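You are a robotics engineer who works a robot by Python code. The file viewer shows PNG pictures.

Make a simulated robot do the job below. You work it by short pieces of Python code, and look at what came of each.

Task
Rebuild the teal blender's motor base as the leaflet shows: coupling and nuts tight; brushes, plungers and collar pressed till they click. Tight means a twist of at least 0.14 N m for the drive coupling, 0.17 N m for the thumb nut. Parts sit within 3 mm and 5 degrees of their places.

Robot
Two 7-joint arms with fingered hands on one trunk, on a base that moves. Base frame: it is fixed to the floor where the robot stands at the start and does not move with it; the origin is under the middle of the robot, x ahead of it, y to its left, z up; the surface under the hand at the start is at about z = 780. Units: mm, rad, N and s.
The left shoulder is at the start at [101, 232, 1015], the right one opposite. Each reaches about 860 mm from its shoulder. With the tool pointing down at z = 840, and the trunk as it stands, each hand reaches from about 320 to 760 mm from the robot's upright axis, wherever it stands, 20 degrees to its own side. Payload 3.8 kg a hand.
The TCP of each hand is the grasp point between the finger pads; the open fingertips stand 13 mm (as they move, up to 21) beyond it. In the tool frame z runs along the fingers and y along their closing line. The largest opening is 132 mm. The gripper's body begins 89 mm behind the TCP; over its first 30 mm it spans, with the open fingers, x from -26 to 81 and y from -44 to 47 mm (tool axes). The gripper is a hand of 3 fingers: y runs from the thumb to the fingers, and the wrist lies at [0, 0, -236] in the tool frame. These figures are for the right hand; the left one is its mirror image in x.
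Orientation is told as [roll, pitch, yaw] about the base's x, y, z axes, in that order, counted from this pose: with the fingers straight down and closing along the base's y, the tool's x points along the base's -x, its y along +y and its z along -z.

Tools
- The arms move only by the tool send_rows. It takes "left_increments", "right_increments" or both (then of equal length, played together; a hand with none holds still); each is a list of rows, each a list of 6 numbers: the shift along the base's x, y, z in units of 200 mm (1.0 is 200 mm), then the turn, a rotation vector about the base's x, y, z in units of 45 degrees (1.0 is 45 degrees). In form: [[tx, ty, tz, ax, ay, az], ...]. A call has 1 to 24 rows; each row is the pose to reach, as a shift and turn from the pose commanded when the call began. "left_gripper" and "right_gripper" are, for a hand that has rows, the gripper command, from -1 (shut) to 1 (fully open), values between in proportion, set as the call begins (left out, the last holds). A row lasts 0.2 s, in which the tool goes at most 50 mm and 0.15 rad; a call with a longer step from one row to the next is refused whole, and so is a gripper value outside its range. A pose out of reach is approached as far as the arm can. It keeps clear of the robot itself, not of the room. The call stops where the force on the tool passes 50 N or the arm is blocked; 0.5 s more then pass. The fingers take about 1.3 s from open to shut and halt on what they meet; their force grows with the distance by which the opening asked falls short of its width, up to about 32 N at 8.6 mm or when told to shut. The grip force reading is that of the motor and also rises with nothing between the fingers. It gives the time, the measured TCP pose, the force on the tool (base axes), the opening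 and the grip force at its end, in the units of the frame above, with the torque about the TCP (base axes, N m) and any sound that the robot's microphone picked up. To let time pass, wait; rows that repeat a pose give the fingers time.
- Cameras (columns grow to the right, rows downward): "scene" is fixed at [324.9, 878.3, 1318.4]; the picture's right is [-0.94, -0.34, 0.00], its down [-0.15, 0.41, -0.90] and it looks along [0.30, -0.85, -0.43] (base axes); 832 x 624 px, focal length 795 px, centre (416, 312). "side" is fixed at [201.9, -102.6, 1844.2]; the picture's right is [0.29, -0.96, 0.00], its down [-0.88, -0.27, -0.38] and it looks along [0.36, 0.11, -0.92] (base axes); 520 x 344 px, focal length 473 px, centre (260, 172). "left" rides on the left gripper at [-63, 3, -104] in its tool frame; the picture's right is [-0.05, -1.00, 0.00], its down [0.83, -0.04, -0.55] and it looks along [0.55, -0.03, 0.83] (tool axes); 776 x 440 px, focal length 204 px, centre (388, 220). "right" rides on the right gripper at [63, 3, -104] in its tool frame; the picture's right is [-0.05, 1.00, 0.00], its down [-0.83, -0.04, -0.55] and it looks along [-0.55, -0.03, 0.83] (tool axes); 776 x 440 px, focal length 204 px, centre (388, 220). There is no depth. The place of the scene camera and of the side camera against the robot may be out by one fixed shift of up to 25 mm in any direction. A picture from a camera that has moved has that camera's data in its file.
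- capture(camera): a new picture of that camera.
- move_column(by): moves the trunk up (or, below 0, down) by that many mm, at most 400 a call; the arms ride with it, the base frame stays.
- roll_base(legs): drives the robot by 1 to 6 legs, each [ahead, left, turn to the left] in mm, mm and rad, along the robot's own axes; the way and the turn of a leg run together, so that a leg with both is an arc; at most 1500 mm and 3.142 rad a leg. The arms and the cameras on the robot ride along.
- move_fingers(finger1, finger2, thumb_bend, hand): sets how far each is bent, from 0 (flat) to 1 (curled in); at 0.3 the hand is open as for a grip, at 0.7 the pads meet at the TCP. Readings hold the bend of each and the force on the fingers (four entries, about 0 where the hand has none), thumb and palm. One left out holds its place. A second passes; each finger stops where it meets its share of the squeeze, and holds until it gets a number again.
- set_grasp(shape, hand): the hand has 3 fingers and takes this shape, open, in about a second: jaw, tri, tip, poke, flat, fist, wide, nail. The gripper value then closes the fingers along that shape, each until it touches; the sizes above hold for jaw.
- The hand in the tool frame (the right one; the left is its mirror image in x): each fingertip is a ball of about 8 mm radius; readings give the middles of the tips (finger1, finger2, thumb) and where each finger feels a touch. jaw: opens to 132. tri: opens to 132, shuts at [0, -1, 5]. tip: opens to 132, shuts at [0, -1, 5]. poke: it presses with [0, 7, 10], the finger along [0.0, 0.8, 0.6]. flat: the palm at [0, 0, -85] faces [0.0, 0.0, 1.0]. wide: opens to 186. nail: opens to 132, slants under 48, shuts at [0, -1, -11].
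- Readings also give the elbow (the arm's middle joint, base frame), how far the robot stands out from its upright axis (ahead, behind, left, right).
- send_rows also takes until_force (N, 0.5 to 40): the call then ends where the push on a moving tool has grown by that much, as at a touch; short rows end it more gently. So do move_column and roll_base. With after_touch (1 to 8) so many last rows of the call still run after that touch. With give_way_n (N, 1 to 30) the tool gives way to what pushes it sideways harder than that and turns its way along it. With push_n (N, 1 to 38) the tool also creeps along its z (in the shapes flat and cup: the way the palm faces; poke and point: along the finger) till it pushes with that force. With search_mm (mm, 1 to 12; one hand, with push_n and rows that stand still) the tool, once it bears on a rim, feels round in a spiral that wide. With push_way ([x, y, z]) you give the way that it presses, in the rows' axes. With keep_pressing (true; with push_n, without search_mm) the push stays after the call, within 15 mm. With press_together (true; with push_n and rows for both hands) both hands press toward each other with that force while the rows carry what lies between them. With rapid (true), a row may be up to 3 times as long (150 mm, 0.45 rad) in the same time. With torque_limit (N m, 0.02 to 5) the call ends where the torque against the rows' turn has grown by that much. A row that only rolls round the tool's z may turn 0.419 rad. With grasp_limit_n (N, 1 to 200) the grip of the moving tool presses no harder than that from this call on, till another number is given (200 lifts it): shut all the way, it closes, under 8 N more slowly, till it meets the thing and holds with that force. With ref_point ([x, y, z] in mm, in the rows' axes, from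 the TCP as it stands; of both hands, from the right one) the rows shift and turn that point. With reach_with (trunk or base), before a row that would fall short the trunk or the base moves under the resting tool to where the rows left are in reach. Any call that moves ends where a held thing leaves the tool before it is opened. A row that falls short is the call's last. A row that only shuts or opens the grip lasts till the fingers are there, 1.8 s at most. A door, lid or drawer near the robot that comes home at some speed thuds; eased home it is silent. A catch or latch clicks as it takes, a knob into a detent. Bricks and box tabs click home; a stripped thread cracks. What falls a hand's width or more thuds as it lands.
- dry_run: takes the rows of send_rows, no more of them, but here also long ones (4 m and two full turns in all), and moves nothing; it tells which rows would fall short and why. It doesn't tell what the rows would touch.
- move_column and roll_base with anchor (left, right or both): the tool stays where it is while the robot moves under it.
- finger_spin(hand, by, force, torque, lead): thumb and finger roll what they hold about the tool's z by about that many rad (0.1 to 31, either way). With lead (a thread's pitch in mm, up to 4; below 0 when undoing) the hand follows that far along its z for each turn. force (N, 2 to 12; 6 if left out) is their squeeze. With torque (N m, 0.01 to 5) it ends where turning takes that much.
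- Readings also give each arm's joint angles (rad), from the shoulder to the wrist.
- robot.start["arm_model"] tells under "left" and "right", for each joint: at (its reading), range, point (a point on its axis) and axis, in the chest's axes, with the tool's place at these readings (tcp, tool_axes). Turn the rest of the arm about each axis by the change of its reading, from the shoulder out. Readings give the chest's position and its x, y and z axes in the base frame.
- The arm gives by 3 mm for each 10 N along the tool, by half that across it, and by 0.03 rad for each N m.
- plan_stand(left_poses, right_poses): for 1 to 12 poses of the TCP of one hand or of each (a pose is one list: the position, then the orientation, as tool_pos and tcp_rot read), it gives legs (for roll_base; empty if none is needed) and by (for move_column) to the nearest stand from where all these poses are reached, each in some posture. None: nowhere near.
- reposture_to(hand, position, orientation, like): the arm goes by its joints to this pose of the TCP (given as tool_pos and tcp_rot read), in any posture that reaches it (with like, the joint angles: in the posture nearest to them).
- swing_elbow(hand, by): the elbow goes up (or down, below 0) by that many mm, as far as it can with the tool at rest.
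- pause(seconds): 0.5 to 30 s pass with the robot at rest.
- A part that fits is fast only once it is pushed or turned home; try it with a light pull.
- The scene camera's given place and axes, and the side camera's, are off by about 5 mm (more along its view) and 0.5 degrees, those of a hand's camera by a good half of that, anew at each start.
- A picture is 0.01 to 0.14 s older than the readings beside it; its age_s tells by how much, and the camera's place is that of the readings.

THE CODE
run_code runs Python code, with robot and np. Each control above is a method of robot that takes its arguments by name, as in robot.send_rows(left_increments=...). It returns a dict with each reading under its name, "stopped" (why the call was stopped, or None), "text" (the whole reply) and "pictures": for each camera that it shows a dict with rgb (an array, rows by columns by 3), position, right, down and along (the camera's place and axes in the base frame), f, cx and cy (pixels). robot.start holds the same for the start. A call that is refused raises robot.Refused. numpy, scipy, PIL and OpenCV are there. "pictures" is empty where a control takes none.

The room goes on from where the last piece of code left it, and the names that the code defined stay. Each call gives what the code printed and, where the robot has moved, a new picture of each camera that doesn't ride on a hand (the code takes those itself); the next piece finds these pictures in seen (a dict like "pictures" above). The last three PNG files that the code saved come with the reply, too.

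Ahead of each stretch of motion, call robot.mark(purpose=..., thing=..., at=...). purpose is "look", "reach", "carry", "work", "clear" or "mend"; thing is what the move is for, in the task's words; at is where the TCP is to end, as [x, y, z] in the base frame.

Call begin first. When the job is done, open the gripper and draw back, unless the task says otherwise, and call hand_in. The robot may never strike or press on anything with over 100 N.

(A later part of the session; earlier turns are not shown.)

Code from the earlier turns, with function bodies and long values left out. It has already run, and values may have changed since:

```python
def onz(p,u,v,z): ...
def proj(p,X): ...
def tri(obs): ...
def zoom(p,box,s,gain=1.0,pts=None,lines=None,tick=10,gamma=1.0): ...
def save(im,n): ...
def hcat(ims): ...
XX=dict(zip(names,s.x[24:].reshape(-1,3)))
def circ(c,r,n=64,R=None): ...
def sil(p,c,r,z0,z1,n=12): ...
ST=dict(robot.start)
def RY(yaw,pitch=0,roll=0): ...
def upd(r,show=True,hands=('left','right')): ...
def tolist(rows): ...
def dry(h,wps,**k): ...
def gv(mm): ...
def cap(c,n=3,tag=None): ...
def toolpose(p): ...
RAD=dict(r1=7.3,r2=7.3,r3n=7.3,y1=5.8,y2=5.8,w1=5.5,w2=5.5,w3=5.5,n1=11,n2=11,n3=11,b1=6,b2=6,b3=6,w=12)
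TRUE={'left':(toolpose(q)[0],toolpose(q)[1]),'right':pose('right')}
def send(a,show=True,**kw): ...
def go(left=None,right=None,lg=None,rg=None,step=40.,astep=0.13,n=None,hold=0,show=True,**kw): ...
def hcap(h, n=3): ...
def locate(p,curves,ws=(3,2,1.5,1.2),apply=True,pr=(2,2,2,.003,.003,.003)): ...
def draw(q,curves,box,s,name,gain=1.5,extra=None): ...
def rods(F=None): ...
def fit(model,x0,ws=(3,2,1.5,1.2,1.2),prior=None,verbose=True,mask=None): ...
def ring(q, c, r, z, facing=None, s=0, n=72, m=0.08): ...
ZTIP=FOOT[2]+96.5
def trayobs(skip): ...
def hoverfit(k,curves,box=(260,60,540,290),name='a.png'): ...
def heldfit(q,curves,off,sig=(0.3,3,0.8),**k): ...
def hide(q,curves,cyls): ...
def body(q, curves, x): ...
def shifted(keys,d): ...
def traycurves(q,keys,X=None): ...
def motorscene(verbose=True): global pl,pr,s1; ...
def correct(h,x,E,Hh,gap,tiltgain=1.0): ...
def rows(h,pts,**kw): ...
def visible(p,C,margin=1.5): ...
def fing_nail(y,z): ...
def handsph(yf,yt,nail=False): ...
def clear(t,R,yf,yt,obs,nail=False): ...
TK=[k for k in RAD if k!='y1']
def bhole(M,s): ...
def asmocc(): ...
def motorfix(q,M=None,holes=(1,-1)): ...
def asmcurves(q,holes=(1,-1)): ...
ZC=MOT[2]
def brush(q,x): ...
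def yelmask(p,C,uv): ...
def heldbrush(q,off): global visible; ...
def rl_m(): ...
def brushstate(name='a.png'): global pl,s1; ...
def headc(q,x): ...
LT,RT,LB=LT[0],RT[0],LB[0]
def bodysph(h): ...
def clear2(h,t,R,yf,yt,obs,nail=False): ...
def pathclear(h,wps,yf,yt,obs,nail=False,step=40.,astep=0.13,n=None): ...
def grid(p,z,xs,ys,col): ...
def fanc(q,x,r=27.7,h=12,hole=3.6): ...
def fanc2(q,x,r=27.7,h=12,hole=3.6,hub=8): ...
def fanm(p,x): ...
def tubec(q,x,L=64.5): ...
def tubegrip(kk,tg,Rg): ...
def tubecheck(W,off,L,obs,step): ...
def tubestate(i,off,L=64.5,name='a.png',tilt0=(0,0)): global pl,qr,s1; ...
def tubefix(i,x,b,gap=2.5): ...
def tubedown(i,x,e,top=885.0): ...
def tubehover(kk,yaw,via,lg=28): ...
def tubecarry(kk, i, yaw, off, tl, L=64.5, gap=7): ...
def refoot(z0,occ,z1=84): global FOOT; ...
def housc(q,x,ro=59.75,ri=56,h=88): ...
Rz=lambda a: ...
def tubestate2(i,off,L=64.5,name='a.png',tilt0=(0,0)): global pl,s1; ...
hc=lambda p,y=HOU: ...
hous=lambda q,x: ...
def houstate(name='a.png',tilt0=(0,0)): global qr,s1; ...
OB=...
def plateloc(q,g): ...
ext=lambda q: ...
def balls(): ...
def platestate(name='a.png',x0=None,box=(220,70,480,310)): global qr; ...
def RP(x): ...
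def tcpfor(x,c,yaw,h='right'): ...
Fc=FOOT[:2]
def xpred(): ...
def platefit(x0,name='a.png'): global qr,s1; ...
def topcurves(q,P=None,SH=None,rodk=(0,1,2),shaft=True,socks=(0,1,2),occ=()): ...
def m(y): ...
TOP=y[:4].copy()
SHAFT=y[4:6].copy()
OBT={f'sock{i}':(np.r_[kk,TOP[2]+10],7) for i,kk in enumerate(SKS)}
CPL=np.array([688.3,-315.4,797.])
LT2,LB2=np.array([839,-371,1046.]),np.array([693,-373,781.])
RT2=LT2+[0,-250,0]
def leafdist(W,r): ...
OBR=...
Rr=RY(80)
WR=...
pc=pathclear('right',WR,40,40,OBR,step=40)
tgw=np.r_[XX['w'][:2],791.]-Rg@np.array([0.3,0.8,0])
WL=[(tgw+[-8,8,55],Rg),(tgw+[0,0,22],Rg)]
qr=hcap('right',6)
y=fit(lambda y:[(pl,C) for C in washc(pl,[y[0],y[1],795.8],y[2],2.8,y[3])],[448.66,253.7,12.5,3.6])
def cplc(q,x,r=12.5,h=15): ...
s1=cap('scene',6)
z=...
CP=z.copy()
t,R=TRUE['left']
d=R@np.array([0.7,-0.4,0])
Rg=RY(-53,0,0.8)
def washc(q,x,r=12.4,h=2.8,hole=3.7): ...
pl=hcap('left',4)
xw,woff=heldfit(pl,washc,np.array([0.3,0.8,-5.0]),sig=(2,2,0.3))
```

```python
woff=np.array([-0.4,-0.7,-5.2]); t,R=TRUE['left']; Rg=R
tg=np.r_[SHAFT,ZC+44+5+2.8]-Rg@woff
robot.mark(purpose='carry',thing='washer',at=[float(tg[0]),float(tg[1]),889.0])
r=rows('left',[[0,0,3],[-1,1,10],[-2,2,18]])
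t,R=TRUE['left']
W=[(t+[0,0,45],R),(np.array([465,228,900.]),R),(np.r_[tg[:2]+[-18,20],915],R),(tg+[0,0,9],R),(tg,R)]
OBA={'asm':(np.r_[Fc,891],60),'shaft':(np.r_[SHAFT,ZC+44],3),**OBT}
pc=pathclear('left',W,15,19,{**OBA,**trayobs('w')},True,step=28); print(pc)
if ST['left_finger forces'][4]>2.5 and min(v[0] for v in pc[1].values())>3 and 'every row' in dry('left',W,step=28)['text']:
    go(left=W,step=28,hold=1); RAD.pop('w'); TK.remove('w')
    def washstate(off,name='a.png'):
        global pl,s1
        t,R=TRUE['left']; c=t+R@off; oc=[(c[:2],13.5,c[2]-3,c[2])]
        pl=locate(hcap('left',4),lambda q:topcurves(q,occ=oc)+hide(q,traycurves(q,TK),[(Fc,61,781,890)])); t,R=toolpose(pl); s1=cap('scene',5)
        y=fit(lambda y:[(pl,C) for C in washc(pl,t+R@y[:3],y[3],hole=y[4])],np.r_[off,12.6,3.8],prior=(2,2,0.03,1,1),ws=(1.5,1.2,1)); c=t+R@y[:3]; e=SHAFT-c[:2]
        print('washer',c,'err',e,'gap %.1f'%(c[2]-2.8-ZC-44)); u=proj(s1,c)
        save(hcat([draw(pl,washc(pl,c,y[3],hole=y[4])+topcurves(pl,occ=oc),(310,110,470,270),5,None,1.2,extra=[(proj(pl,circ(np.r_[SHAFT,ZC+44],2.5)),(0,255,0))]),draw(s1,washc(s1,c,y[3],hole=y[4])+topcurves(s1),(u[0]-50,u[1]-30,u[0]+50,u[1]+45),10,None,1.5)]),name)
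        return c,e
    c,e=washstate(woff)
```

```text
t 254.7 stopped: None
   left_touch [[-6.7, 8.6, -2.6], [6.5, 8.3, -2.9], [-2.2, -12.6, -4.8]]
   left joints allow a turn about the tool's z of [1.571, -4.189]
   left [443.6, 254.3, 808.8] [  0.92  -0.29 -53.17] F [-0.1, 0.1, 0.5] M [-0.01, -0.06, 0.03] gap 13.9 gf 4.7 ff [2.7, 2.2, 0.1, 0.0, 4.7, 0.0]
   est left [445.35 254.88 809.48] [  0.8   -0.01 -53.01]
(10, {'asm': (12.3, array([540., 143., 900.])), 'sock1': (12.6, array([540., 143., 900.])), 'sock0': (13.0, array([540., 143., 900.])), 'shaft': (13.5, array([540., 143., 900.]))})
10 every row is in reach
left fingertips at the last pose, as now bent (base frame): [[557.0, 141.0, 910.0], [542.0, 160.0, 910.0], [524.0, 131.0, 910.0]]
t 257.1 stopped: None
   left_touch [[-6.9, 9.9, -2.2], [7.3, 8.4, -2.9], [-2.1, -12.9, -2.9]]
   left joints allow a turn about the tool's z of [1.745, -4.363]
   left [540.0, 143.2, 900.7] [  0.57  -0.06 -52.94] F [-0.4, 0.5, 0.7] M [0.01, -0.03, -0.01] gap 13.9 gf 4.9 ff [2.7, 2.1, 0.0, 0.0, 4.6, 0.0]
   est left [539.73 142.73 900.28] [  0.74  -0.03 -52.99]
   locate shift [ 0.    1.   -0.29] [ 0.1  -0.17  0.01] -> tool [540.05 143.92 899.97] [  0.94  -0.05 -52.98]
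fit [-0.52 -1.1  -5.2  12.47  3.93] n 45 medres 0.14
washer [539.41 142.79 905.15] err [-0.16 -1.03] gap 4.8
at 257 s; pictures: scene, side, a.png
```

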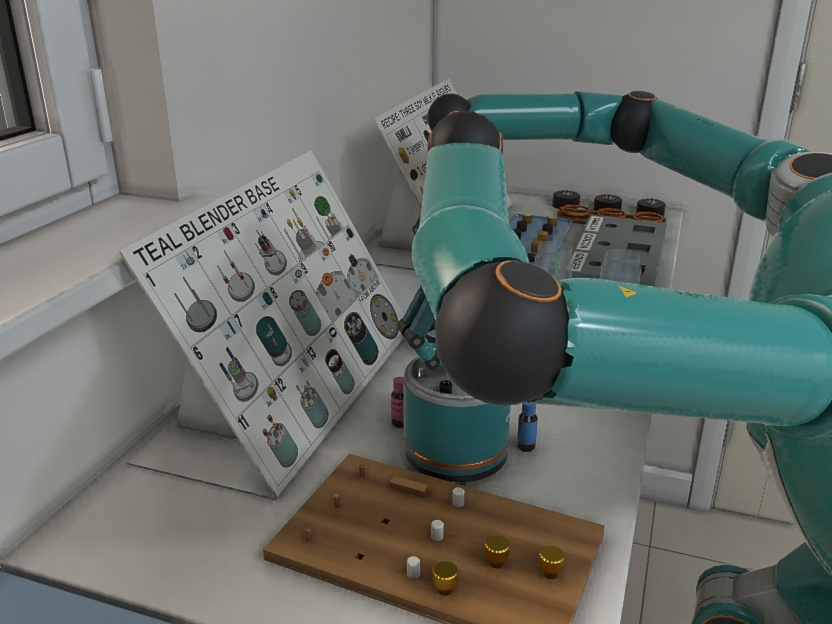

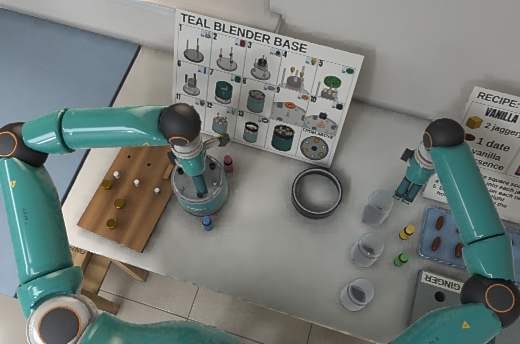

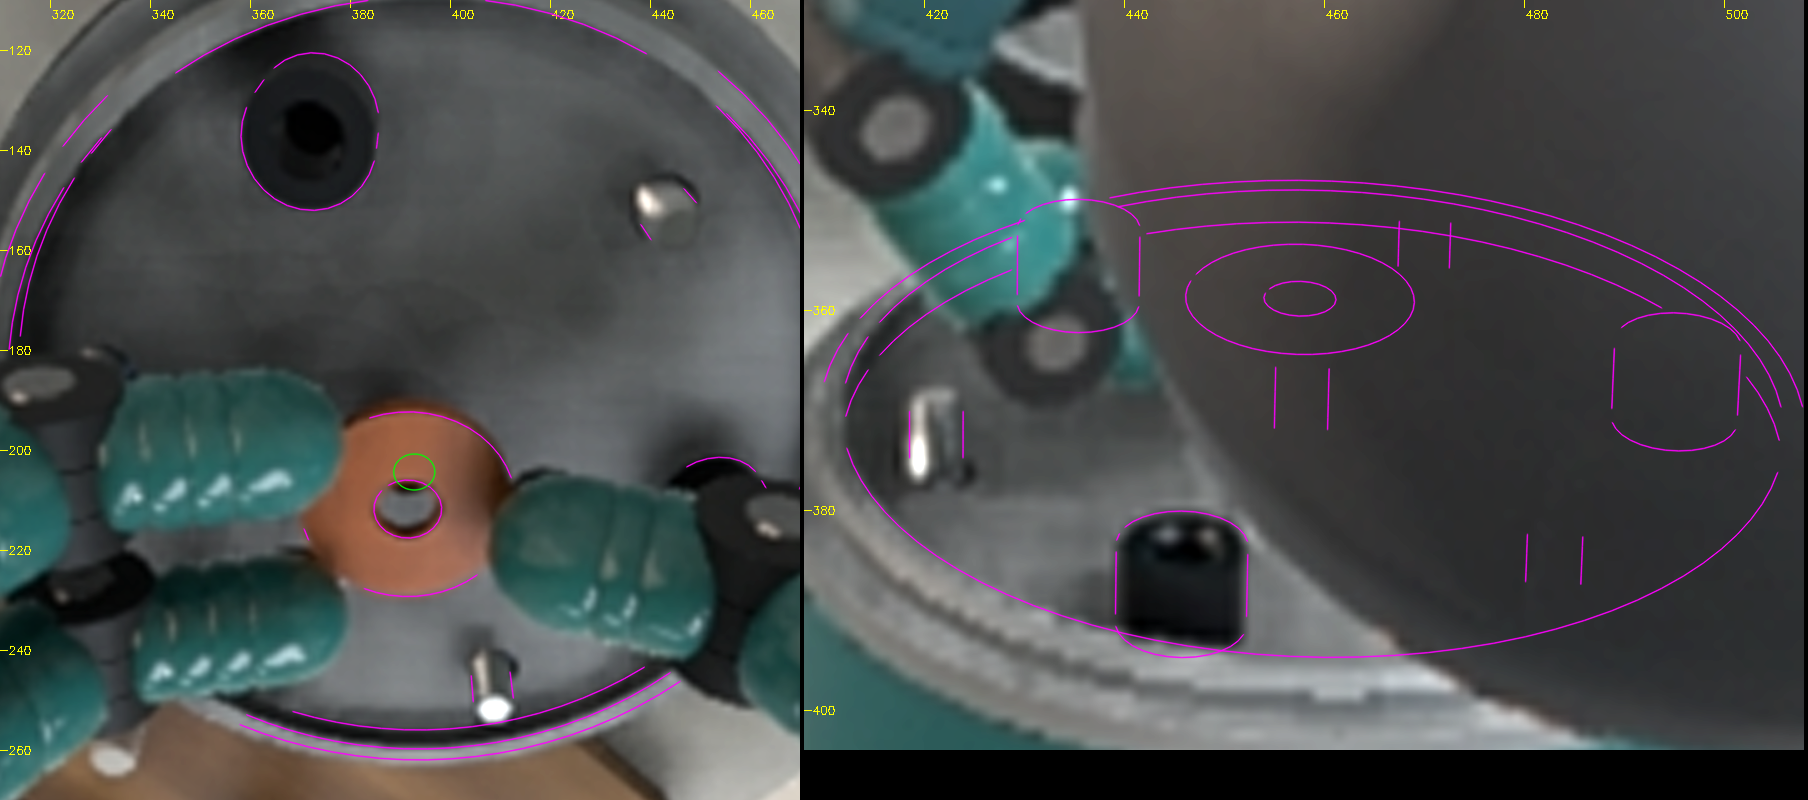

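```python
woff=np.array([-0.52,-1.1,-5.2])
r=rows('left',[[e[0],e[1],-1.6],[e[0],e[1],-3.2]])
c,e=washstate(woff)
if np.linalg.norm(e)<1.2:
    D=c[2]-2.8-(TOP[2]+3.6)
    r=rows('left',[[e[0],e[1],-z] for z in (0.6,1.8,3.2,5,7,D)],until_force=1.8)
    c,e=washstate(woff)
```

```text
t 257.7 stopped: None
   left_touch [[-7.1, 9.5, -3.3], [7.1, 7.8, -2.8], [-2.6, -13.1, -3.9]]
   left joints allow a turn about the tool's z of [1.745, -4.363]
   left [537.9, 142.3, 896.7] [  0.69  -0.06 -53.06] F [0.3, 0.3, 0.6] M [-0.01, -0.01, 0.01] gap 13.9 gf 5.4 ff [2.7, 2.1, 0.1, 0.0, 4.7, 0.1]
   est left [539.87 142.88 896.77] [  0.93  -0.05 -52.98]
   locate shift [-0.46 -0.65 -0.44] [-0.1  -0.03 -0.07] -> tool [539.52 142.11 896.24] [  0.9   -0.14 -53.05]
fit [-0.59 -1.05 -5.2  12.47  3.97] n 45 medres 0.13
washer [538.96 140.96 901.42] err [0.28 0.8 ] gap 1.1
t 259.6 stopped: stopped in row 6 (left hand): the force on the tool changed by as much as was asked; the commanded pose now lies on the row's line, as far along as the tool got
   left_touch [[-7.2, 10.1, -3.9], [6.6, 7.9, -3.1], [-1.5, -13.6, -2.4]]
   left joints allow a turn about the tool's z of [1.745, -4.189]
   stopped in row 6 (left hand) the force on the tool changed by as much as was asked; the commanded pose now lies on the row's line, as far along as the tool got
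   left [539.6, 141.8, 890.4] [  0.69  -0.17 -52.94] F [0.1, -0.9, 0.9] M [-0.01, 0.07, 0.02] gap 13.8 gf 5.3 ff [3.1, 2.2, 0.0, 0.0, 5.6, 0.1]
   est left [539.6 141.8 890.4] [  0.9   -0.14 -53.05]
   locate shift [ 0.32  1.17 -1.39] [-0.03  0.04  0.04] -> tool [539.82 142.88 889.02] [  0.85  -0.14 -53.01]
fit [-0.49 -0.91 -5.2  12.62  4.05] n 46 medres 0.19
washer [539.32 141.91 894.2 ] err [-0.07 -0.15] gap -6.1
at 260 s; pictures: scene, side, a.png
```

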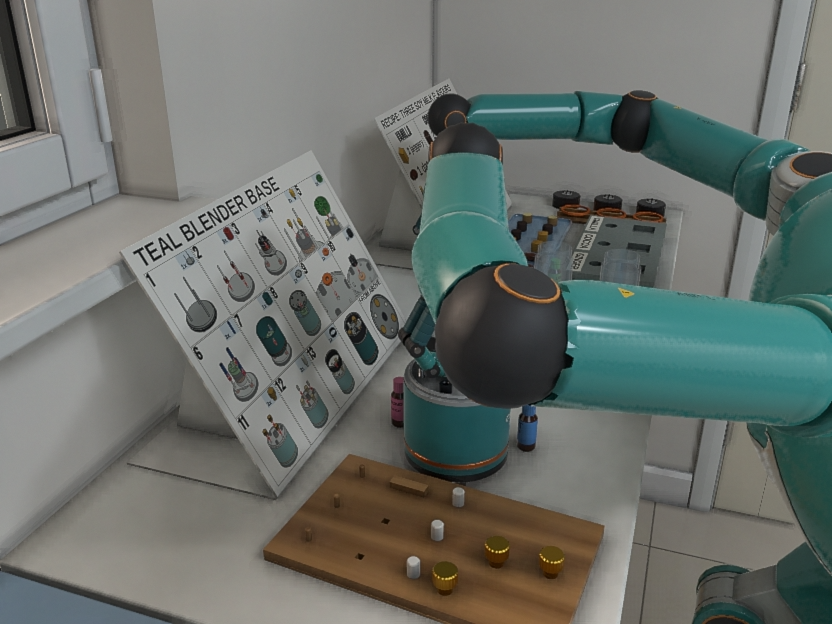

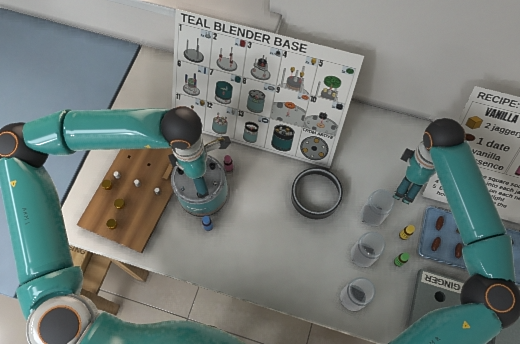

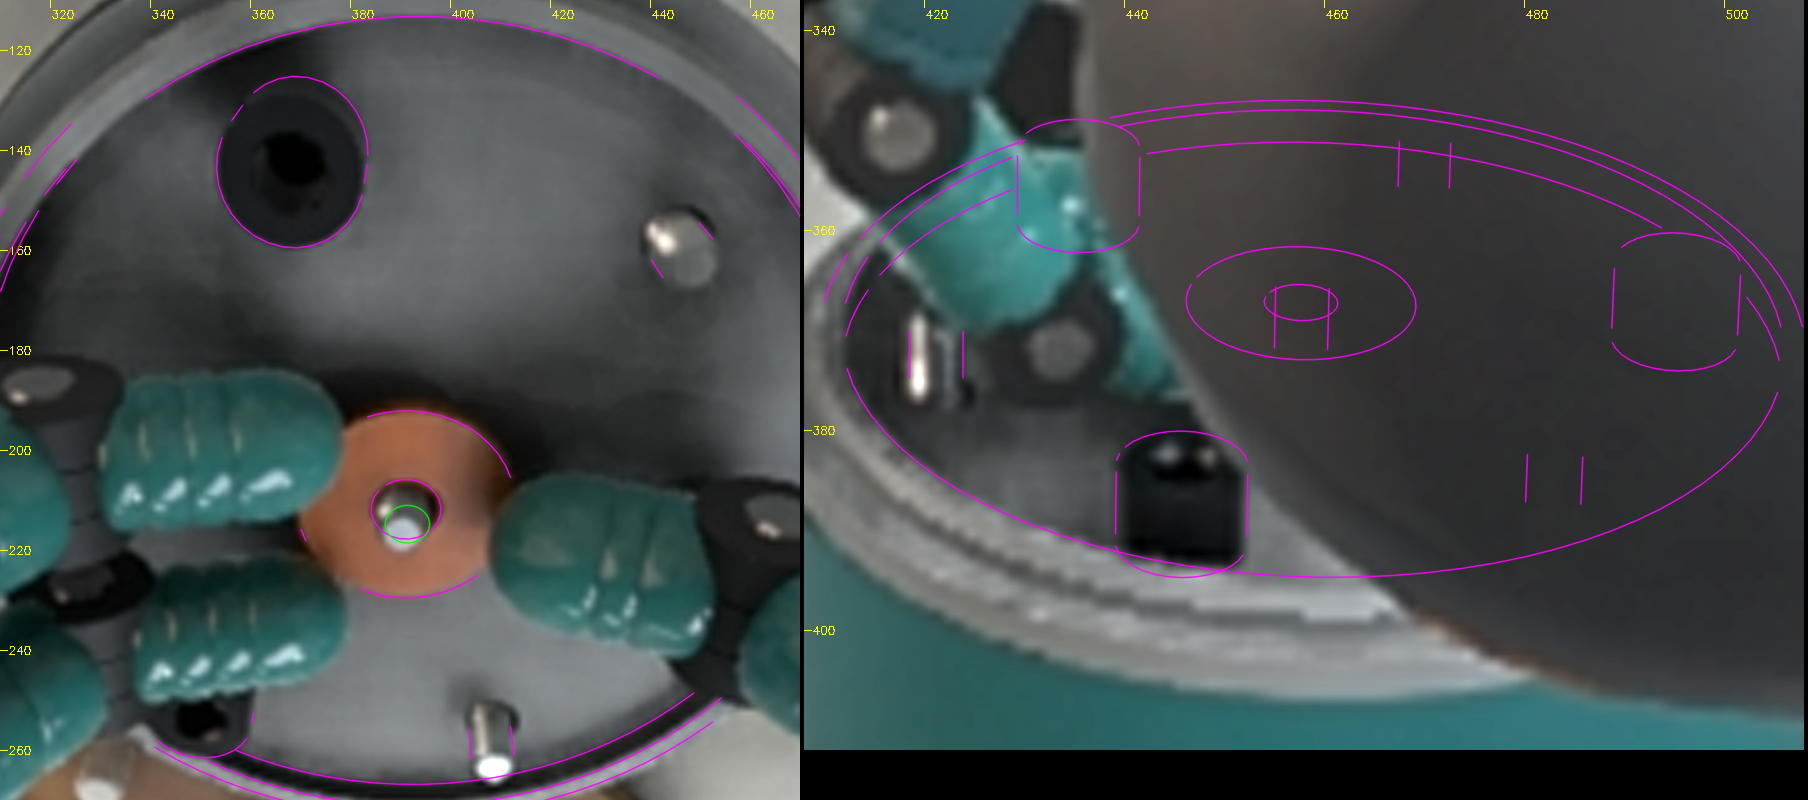

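```python
t,R=TRUE['left']
robot.mark(purpose='clear',thing='washer',at=[float(t[0]),float(t[1]),918.0])
r=send({'left_increments':tolist([list(np.array(p)/200)+[0,0,0] for p in [[0,0,0],[0,0,1],[0,0,10],[0,2,28]]]),'left_gripper':gv(22)})
pl=locate(hcap('left',6),lambda q:topcurves(q,shaft=False)+hide(q,traycurves(q,TK),[(Fc,61,781,890)]))
u=proj(pl,np.r_[SHAFT,893])
save(hcat([draw(pl,topcurves(pl),(300,90,480,270),5,None,1.2),draw(pl,topcurves(pl)+washc(pl,np.r_[SHAFT,TOP[2]+2.8],12.5,hole=3.9),(u[0]-22,u[1]-22,u[0]+22,u[1]+22),20,None,1.3,extra=[(proj(pl,circ(np.r_[SHAFT,ZC+44],2.2)),(0,255,0))])]),'a.png')
```

```text
t 261.5 stopped: None
   left joints allow a turn about the tool's z of [1.745, -4.363]
   left [537.5, 143.6, 917.4] [  0.69  -0.17 -52.94] F [0.0, -0.2, -0.3] M [0.03, -0.04, -0.03] gap 22.5 gf 0.1 ff [0.0, 0.0, 0.0, 0.0, 0.0, 0.0]
   est left [539.71 144.82 917.03] [  0.84  -0.14 -53.  ]
   locate shift [-0.78 -0.52 -0.53] [ 0.04 -0.12  0.06] -> tool [539.1  144.34 916.47] [  0.96  -0.18 -52.94]
at 262 s; pictures: scene, side, a.png
```

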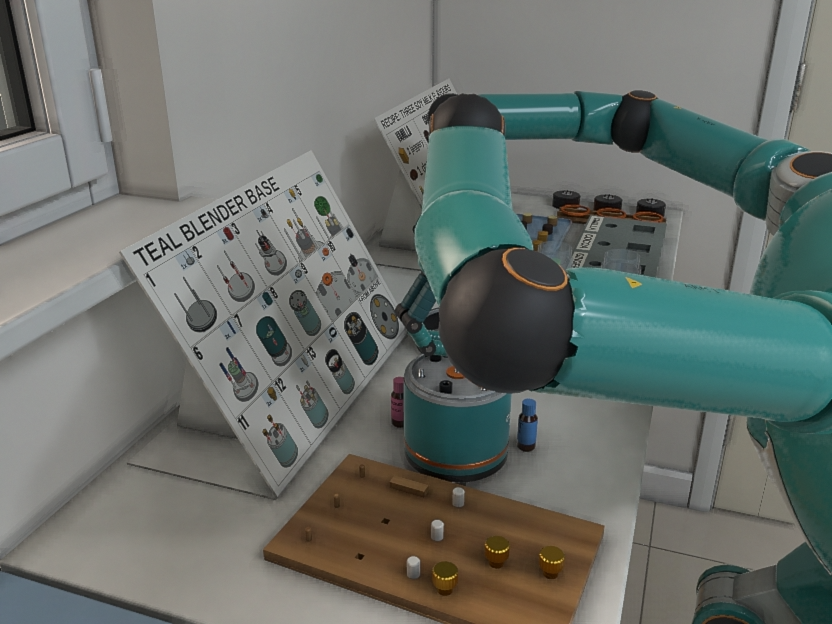

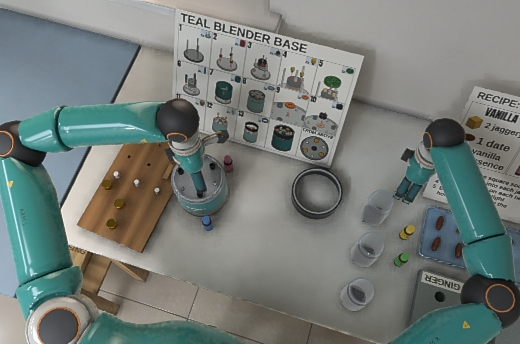

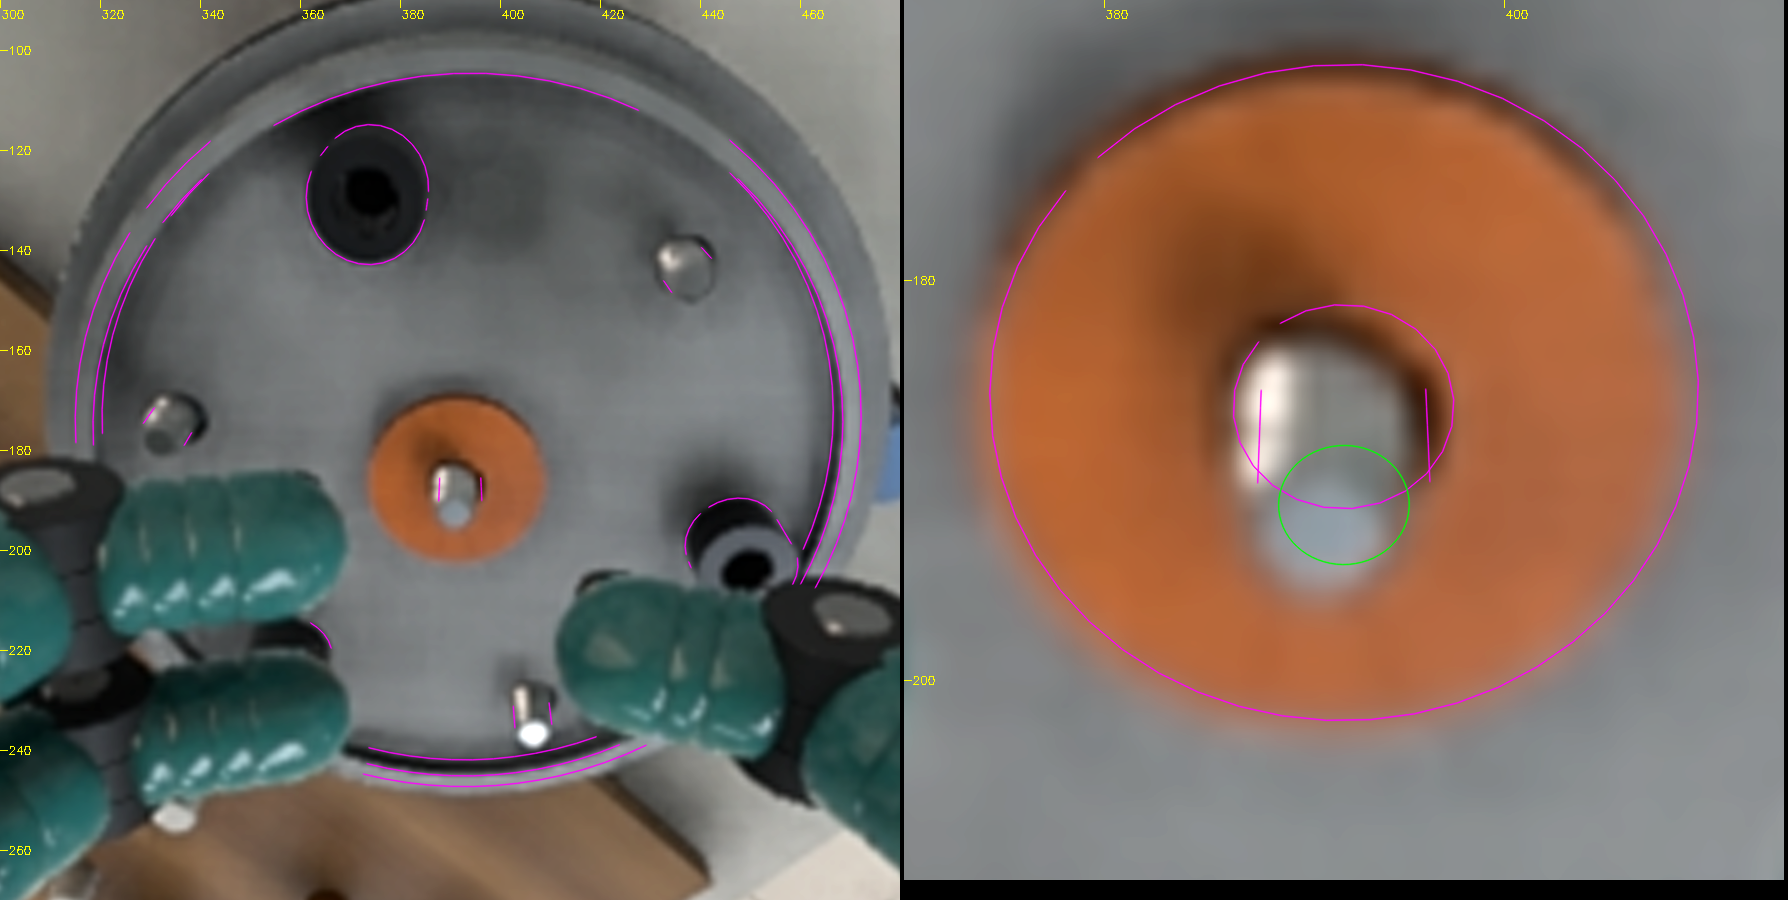

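```python
for uv,kk in zip([(332.5,177.8),(406.8,236.6),(437.3,145.5)],rods()): print(onz(pl,*uv,ZTIP)[:2]-kk)
print(onz(pl,390.9,192.6,897.5),onz(pl,390.9,192.6,898.5),tri([(pl,390.9,192.6),(s1,457.1,365.2)]))
t,R=TRUE['left']; Rg=RY(-33,0,2)
WL=[(np.array([500,200,925.]),RY(-45)),(np.array([410,298,895.]),Rg),(np.r_[XX['n3'][:2],872],Rg)]
pc=pathclear('left',WL,20,20,{**OBA,**trayobs('')},True,step=35); print(pc); assert min(v[0] for v in pc[1].values())>5
assert 'every row' in dry('left',WL,step=35)['text']
t,R=TRUE['right']; Rr=RY(80,0,2.5); tg=np.r_[CP[:2],800]-Rr@np.array([0,1.3,0])
robot.mark(purpose='reach',thing='drive coupling',at=[float(tg[0]),float(tg[1]),795.0])
go(left=WL,right=[(tg+[0,0,8],Rr),(tg,Rr)],rg=36,step=35)
qr=hcap('right',5); t,R=TRUE['right']; print(ST['right_fingertips'])
z=fit(lambda z:[(qr,C) for C in cplc(qr,z,CP[3],11.7)],CP[:3],prior=(3,3,1.5)); print('in tool',R.T@(z-t))
draw(qr,cplc(qr,z,CP[3],11.7),(330,150,450,240),9,'a.png',1.5)
```

```text
[-0.18 -0.44]
[-0.18  0.1 ]
[0.86 0.43]
[539.15 143.01 897.5 ] [539.46 142.64 898.5 ] (array([539.37, 143.14, 897.36]), [array([-0.4, -0.1]), array([0.3, 0. ])])
(9, {'sock0': (24.2, array([536., 149., 917.])), 'sock1': (27.8, array([537., 147., 917.])), 'rod0': (27.8, array([537., 147., 917.])), 'shaft': (28.0, array([537., 147., 917.]))})
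9 every row is in reach
left fingertips at the last pose, as now bent (base frame): [[419.0, 320.0, 884.0], [399.0, 333.0, 883.0], [387.0, 293.0, 884.0]]
t 263.7 stopped: None
   left joints allow a turn about the tool's z of [1.745, -4.014]
   right joints allow a turn about the tool's z of [5.411, -0.524]
   left [397.0, 312.6, 871.2] [  1.89   0.   -33.29] F [-0.1, -1.2, 0.5] M [0.01, 0.04, 0.04] gap 22.5 gf 0.0 ff [0.0, 0.1, 0.0, 0.0, 0.1, 0.0]
   right [688.7, -316.4, 800.3] [ 2.52 -0.29 79.76] F [-0.2, -0.3, -0.5] M [-0.01, -0.01, -0.02] gap 35.3 gf 0.2 ff [0.0, 0.1, 0.0, 0.1, 0.0, 0.0]
   est left [397.79 311.96 871.68] [  1.96   0.   -33.12]
   est right [ 688.91 -315.77  799.96] [ 2.5  -0.02 79.99]
[[11.6, 25.6, 4.2], [-11.4, 26.0, 5.4], [0.3, -26.8, 3.7]]
fit [ 687.29 -316.    792.69] n 57 medres 0.12
in tool [0.52 1.22 7.35]
at 264 s; pictures: scene, side, a.png
```

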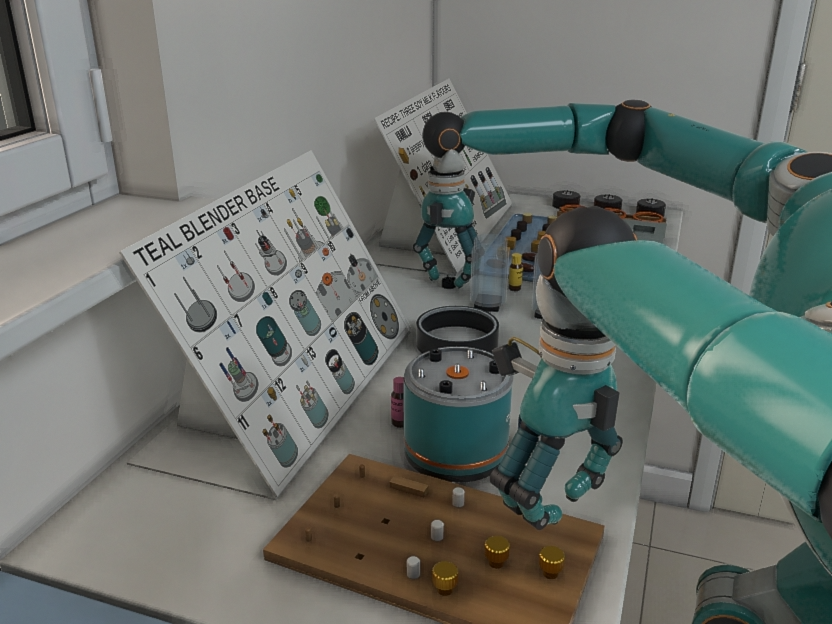

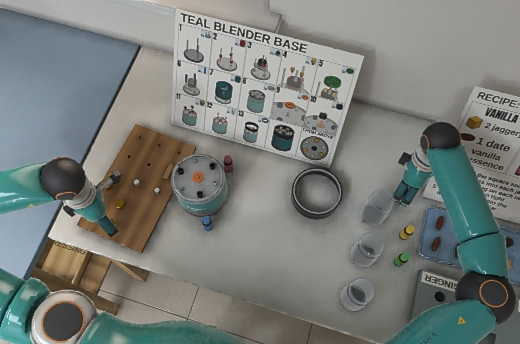

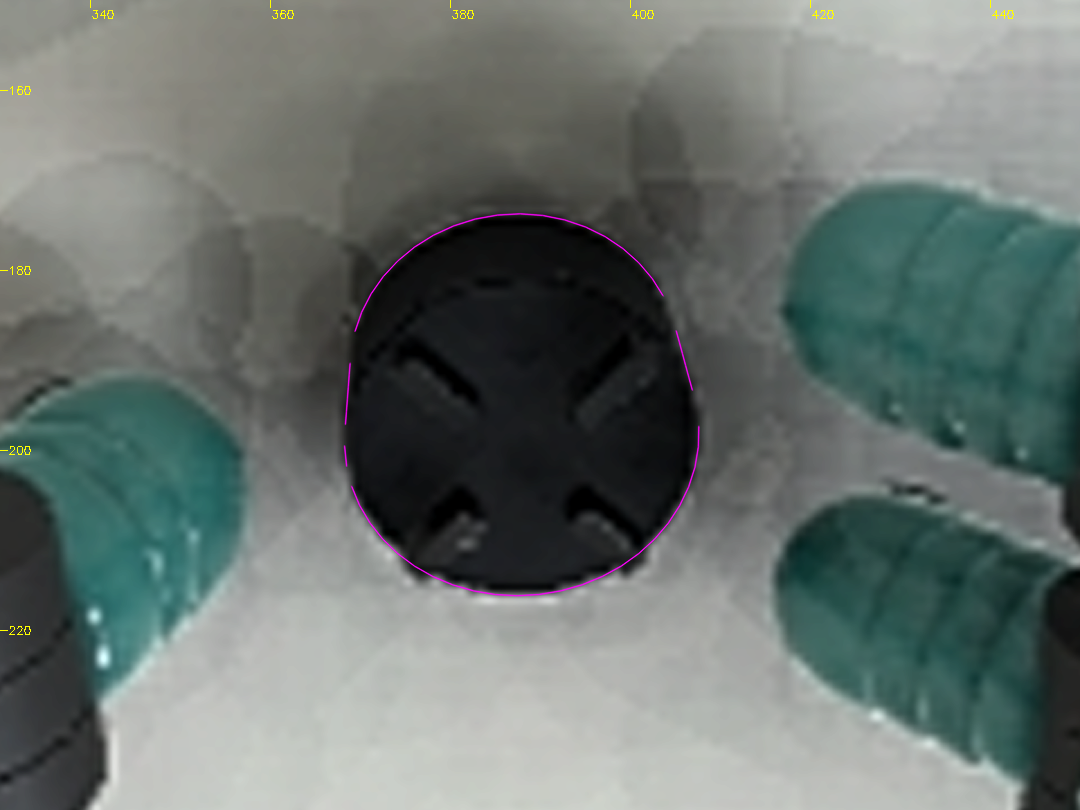

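```python
import inspect
s1=cap('scene',3); s2=cap('side',3); pr=hcap('right',3)
save(zoom(s1,(0,0,832,624),1.5,1.2,tick=50),'a.png'); save(zoom(s2,(0,0,520,344),2.5,1.2,tick=50),'b.png'); save(zoom(pr,(0,0,776,440),2,1.2,tick=50),'c.png')
print(ST['right_joint angles'],ST["right joints allow a turn about the tool's z of"],ST["left joints allow a turn about the tool's z of"])
print(robot.start['arm_model']['right'])
print(OBA,OBR,OBT,OB,sep='\n')
```

```text
[1.97, 1.22, -1.323, 1.269, 1.705, -1.585, -2.464] [5.411, -0.524] [1.745, -4.014]
{'at': [2.15984, 1.11823, -0.67981, 2.18131, 2.18131, -2.0101, 0.18204], 'range': [[-1.15192, 2.96706], [-0.40143, 2.56563], [-2.56563, 2.56563], [0.03491, 2.51327], [-2.86234, 2.86234], [-2.00713, 2.00713], [-3.00197, 3.00197]], 'point': [[20.0, -173.9, 0.0], [37.0, -233.5, 30.3], [91.9, -290.1, 86.3], [218.7, -402.2, 238.5], [196.6, -320.1, 290.7], [122.3, -140.0, 345.4], [152.0, -140.0, 299.0]], 'axis': [[0.0, -0.9553, 0.2955], [0.5556, -0.2457, -0.7943], [0.5683, -0.5852, 0.5785], [-0.8213, -0.4465, 0.3552], [-0.3671, 0.8901, 0.27], [0.8286, 0.1811, 0.5297], [0.5386, 0.0, -0.8426]], 'slides': [False, False, False, False, False, False, False], 'tcp': [249.6, -140.0, 146.2], 'tool_axes': [[-0.8426, -0.0001, -0.5386], [-0.0001, 1.0, 0.0], [0.5386, 0.0, -0.8426]]}
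{'asm': (array([538.74, 142.34, 891.  ]), 60), 'shaft': (array([539.25, 141.76, 897.5 ]), 3), 'sock0': (array([540.24, 183.04, 896.76]), 7), 'sock1': (array([501.44, 123.77, 896.76]), 7), 'sock2': (array([572.17, 119.8 , 896.76]), 7), 'rod0': (array([575.21, 160.85, 895.65]), 3), 'rod1': (array([504.47, 164.66, 895.65]), 3), 'rod2': (array([536.54, 101.49, 895.65]), 3)}
{'jar1': (array([ 602., -255.,  897.]), 30), 'jar2': (array([ 505., -260.,  897.]), 30), 'jar3': (array([ 400., -260.,  897.]), 30), 'yb': (array([ 578., -340.,  842.]), 13), 'collar': (array([ 614., -118.,  818.]), 61), 'asm': (array([538.74, 142.34, 898.  ]), 61)}
{'sock0': (array([540.24, 183.04, 896.76]), 7), 'sock1': (array([501.44, 123.77, 896.76]), 7), 'sock2': (array([572.17, 119.8 , 896.76]), 7), 'rod0': (array([575.21, 160.85, 895.65]), 3), 'rod1': (array([504.47, 164.66, 895.65]), 3), 'rod2': (array([536.54, 101.49, 895.65]), 3)}
{'housing': (array([538.74, 142.34, 880.5 ]), 60), 'shaft': (array([539.1 , 142.55, 897.5 ]), 3), 'pink': (array([621.55, 104.04, 839.94]), 12), 'blue': (array([464.97, 103.36, 841.5 ]), 12), 'collar': (array([ 614., -118.,  817.]), 60), 'rod0': (array([575.21, 160.85, 895.65]), 3), 'rod1': (array([504.47, 164.66, 895.65]), 3), 'rod2': (array([536.54, 101.49, 895.65]), 3), 'sock1': (array([580.95,  51.62, 795.  ]), 7), 'sock2': (array([580.57, -19.22, 795.  ]), 7)}
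at 264 s; pictures: a.png, b.png, c.png
```

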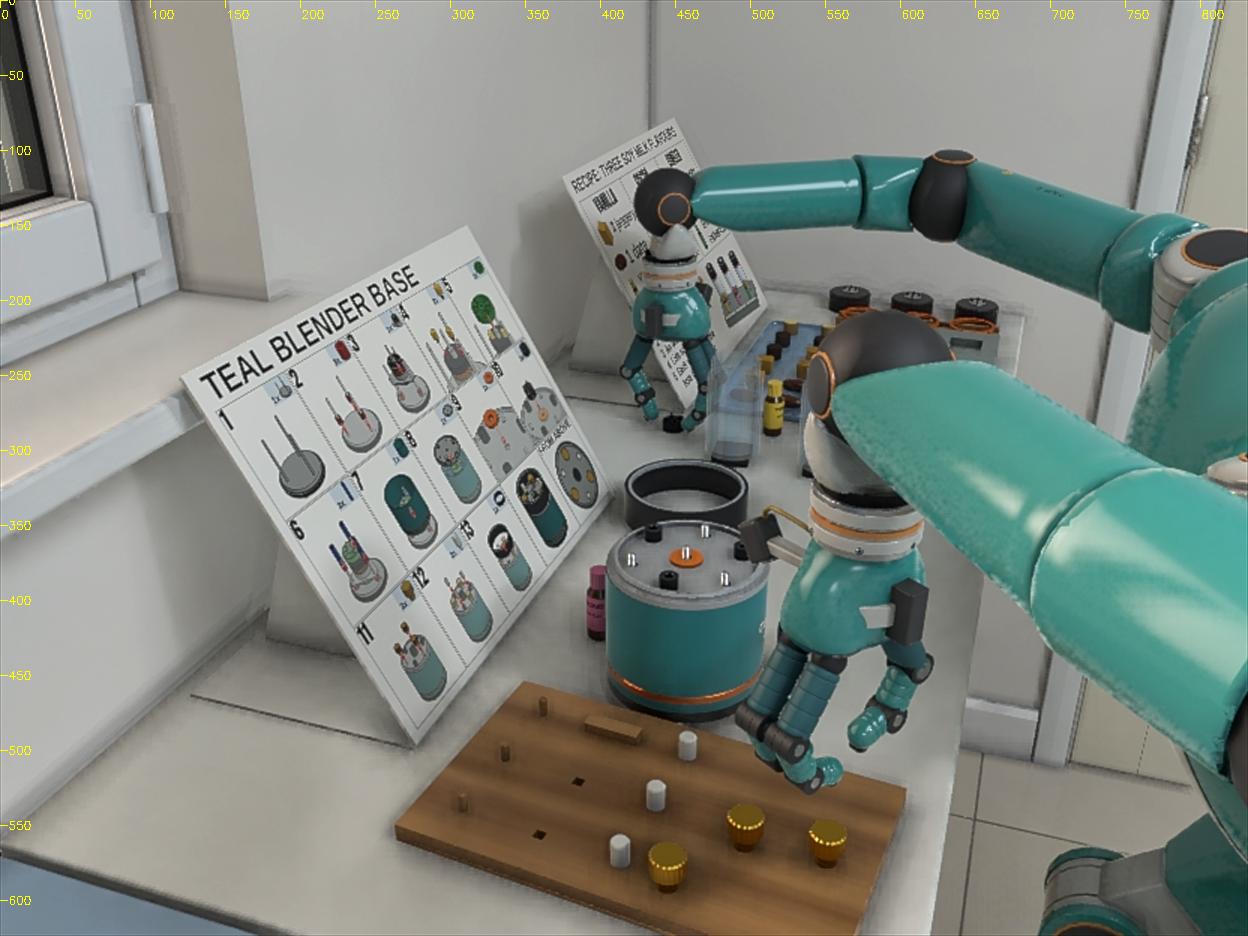

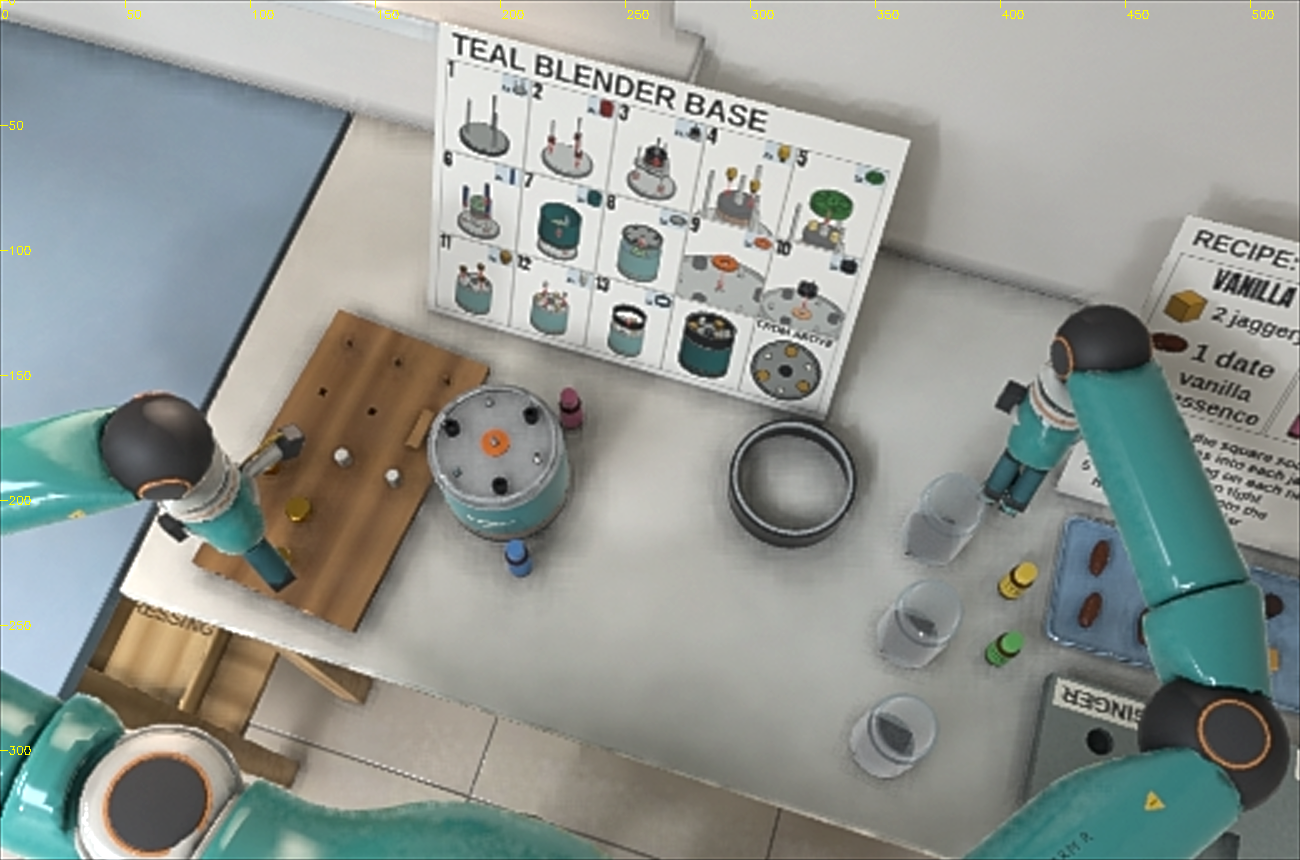

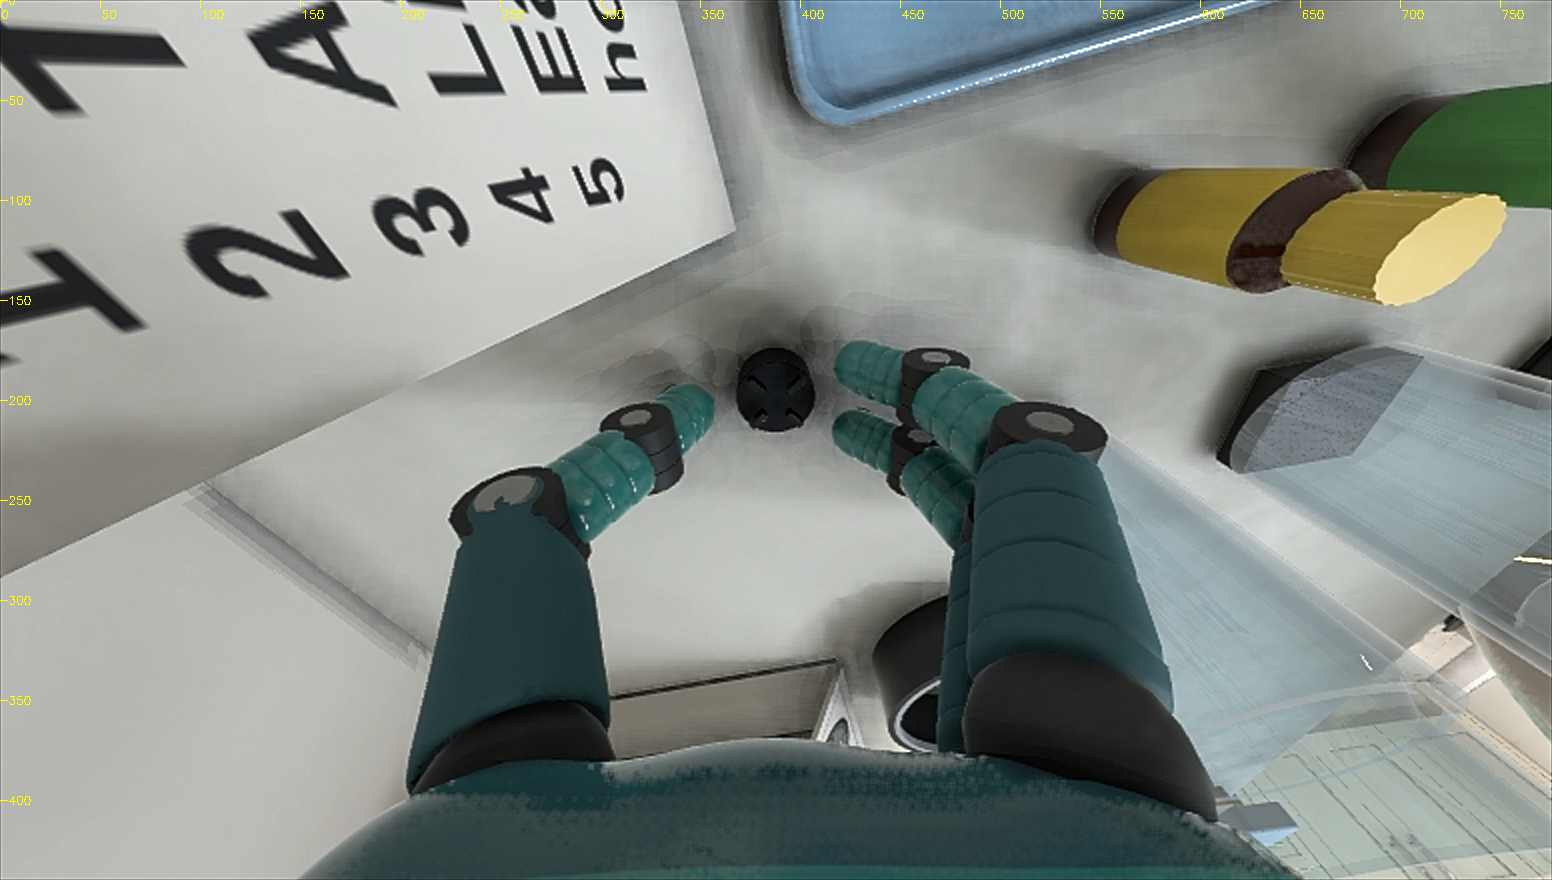

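```python
SHAFT=np.array([539.3,142.9]); OBA['shaft']=(np.r_[SHAFT,897.5],3)
print(ST['right_fingertips'])
t,R=TRUE['right']; c=t+R@np.array([0.52,1.22,7.35]); print(c)
robot.mark(purpose='reach',thing='drive coupling',at=[float(t[0]),float(t[1]),795.0])
# target: coupling axis at tool (0,0.5) at ball level
d=R@np.array([0.5,0.5,0]); d[2]=0
r=rows('right',[d*min(1,(i+1)/3)+[0,0,-1.0*(i+1)] for i in range(6)],until_force=2)
pr=hcap('right',3); t,R=toolpose(pr)
c,o=heldfit(pr,lambda q,x:cplc(q,x,12.25,11.7),[0,0.7,2.0],sig=(1.5,2,2))
save(draw(pr,cplc(pr,c,12.25,11.7),(330,150,450,250),9,None,2.0),'a.png')
```

```text
[[11.6, 25.6, 4.2], [-11.4, 26.0, 5.4], [0.3, -26.8, 3.7]]
[ 687.31 -316.03  792.66]
t 265.6 stopped: stopped in row 6 (right hand): the force on the tool changed by as much as was asked; the commanded pose now lies on the row's line, as far along as the tool got
   right joints allow a turn about the tool's z of [5.411, -0.524]
   stopped in row 6 (right hand) the force on the tool changed by as much as was asked; the commanded pose now lies on the row's line, as far along as the tool got
   right [688.8, -317.0, 794.7] [ 2.52 -0.23 79.93] F [0.7, -0.5, 1.3] M [0.02, -0.02, 0.03] gap 35.4 gf 0.1 ff [0.0, 0.0, 0.0, 0.0, 0.2, 0.0]
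   est right [ 688.8 -317.   794.7] [ 2.5  -0.02 79.99]
fit [0.24 1.24 2.42] n 57 medres 0.13
   in tool [0.24 1.24 2.42]
at 266 s; pictures: scene, side, a.png
```

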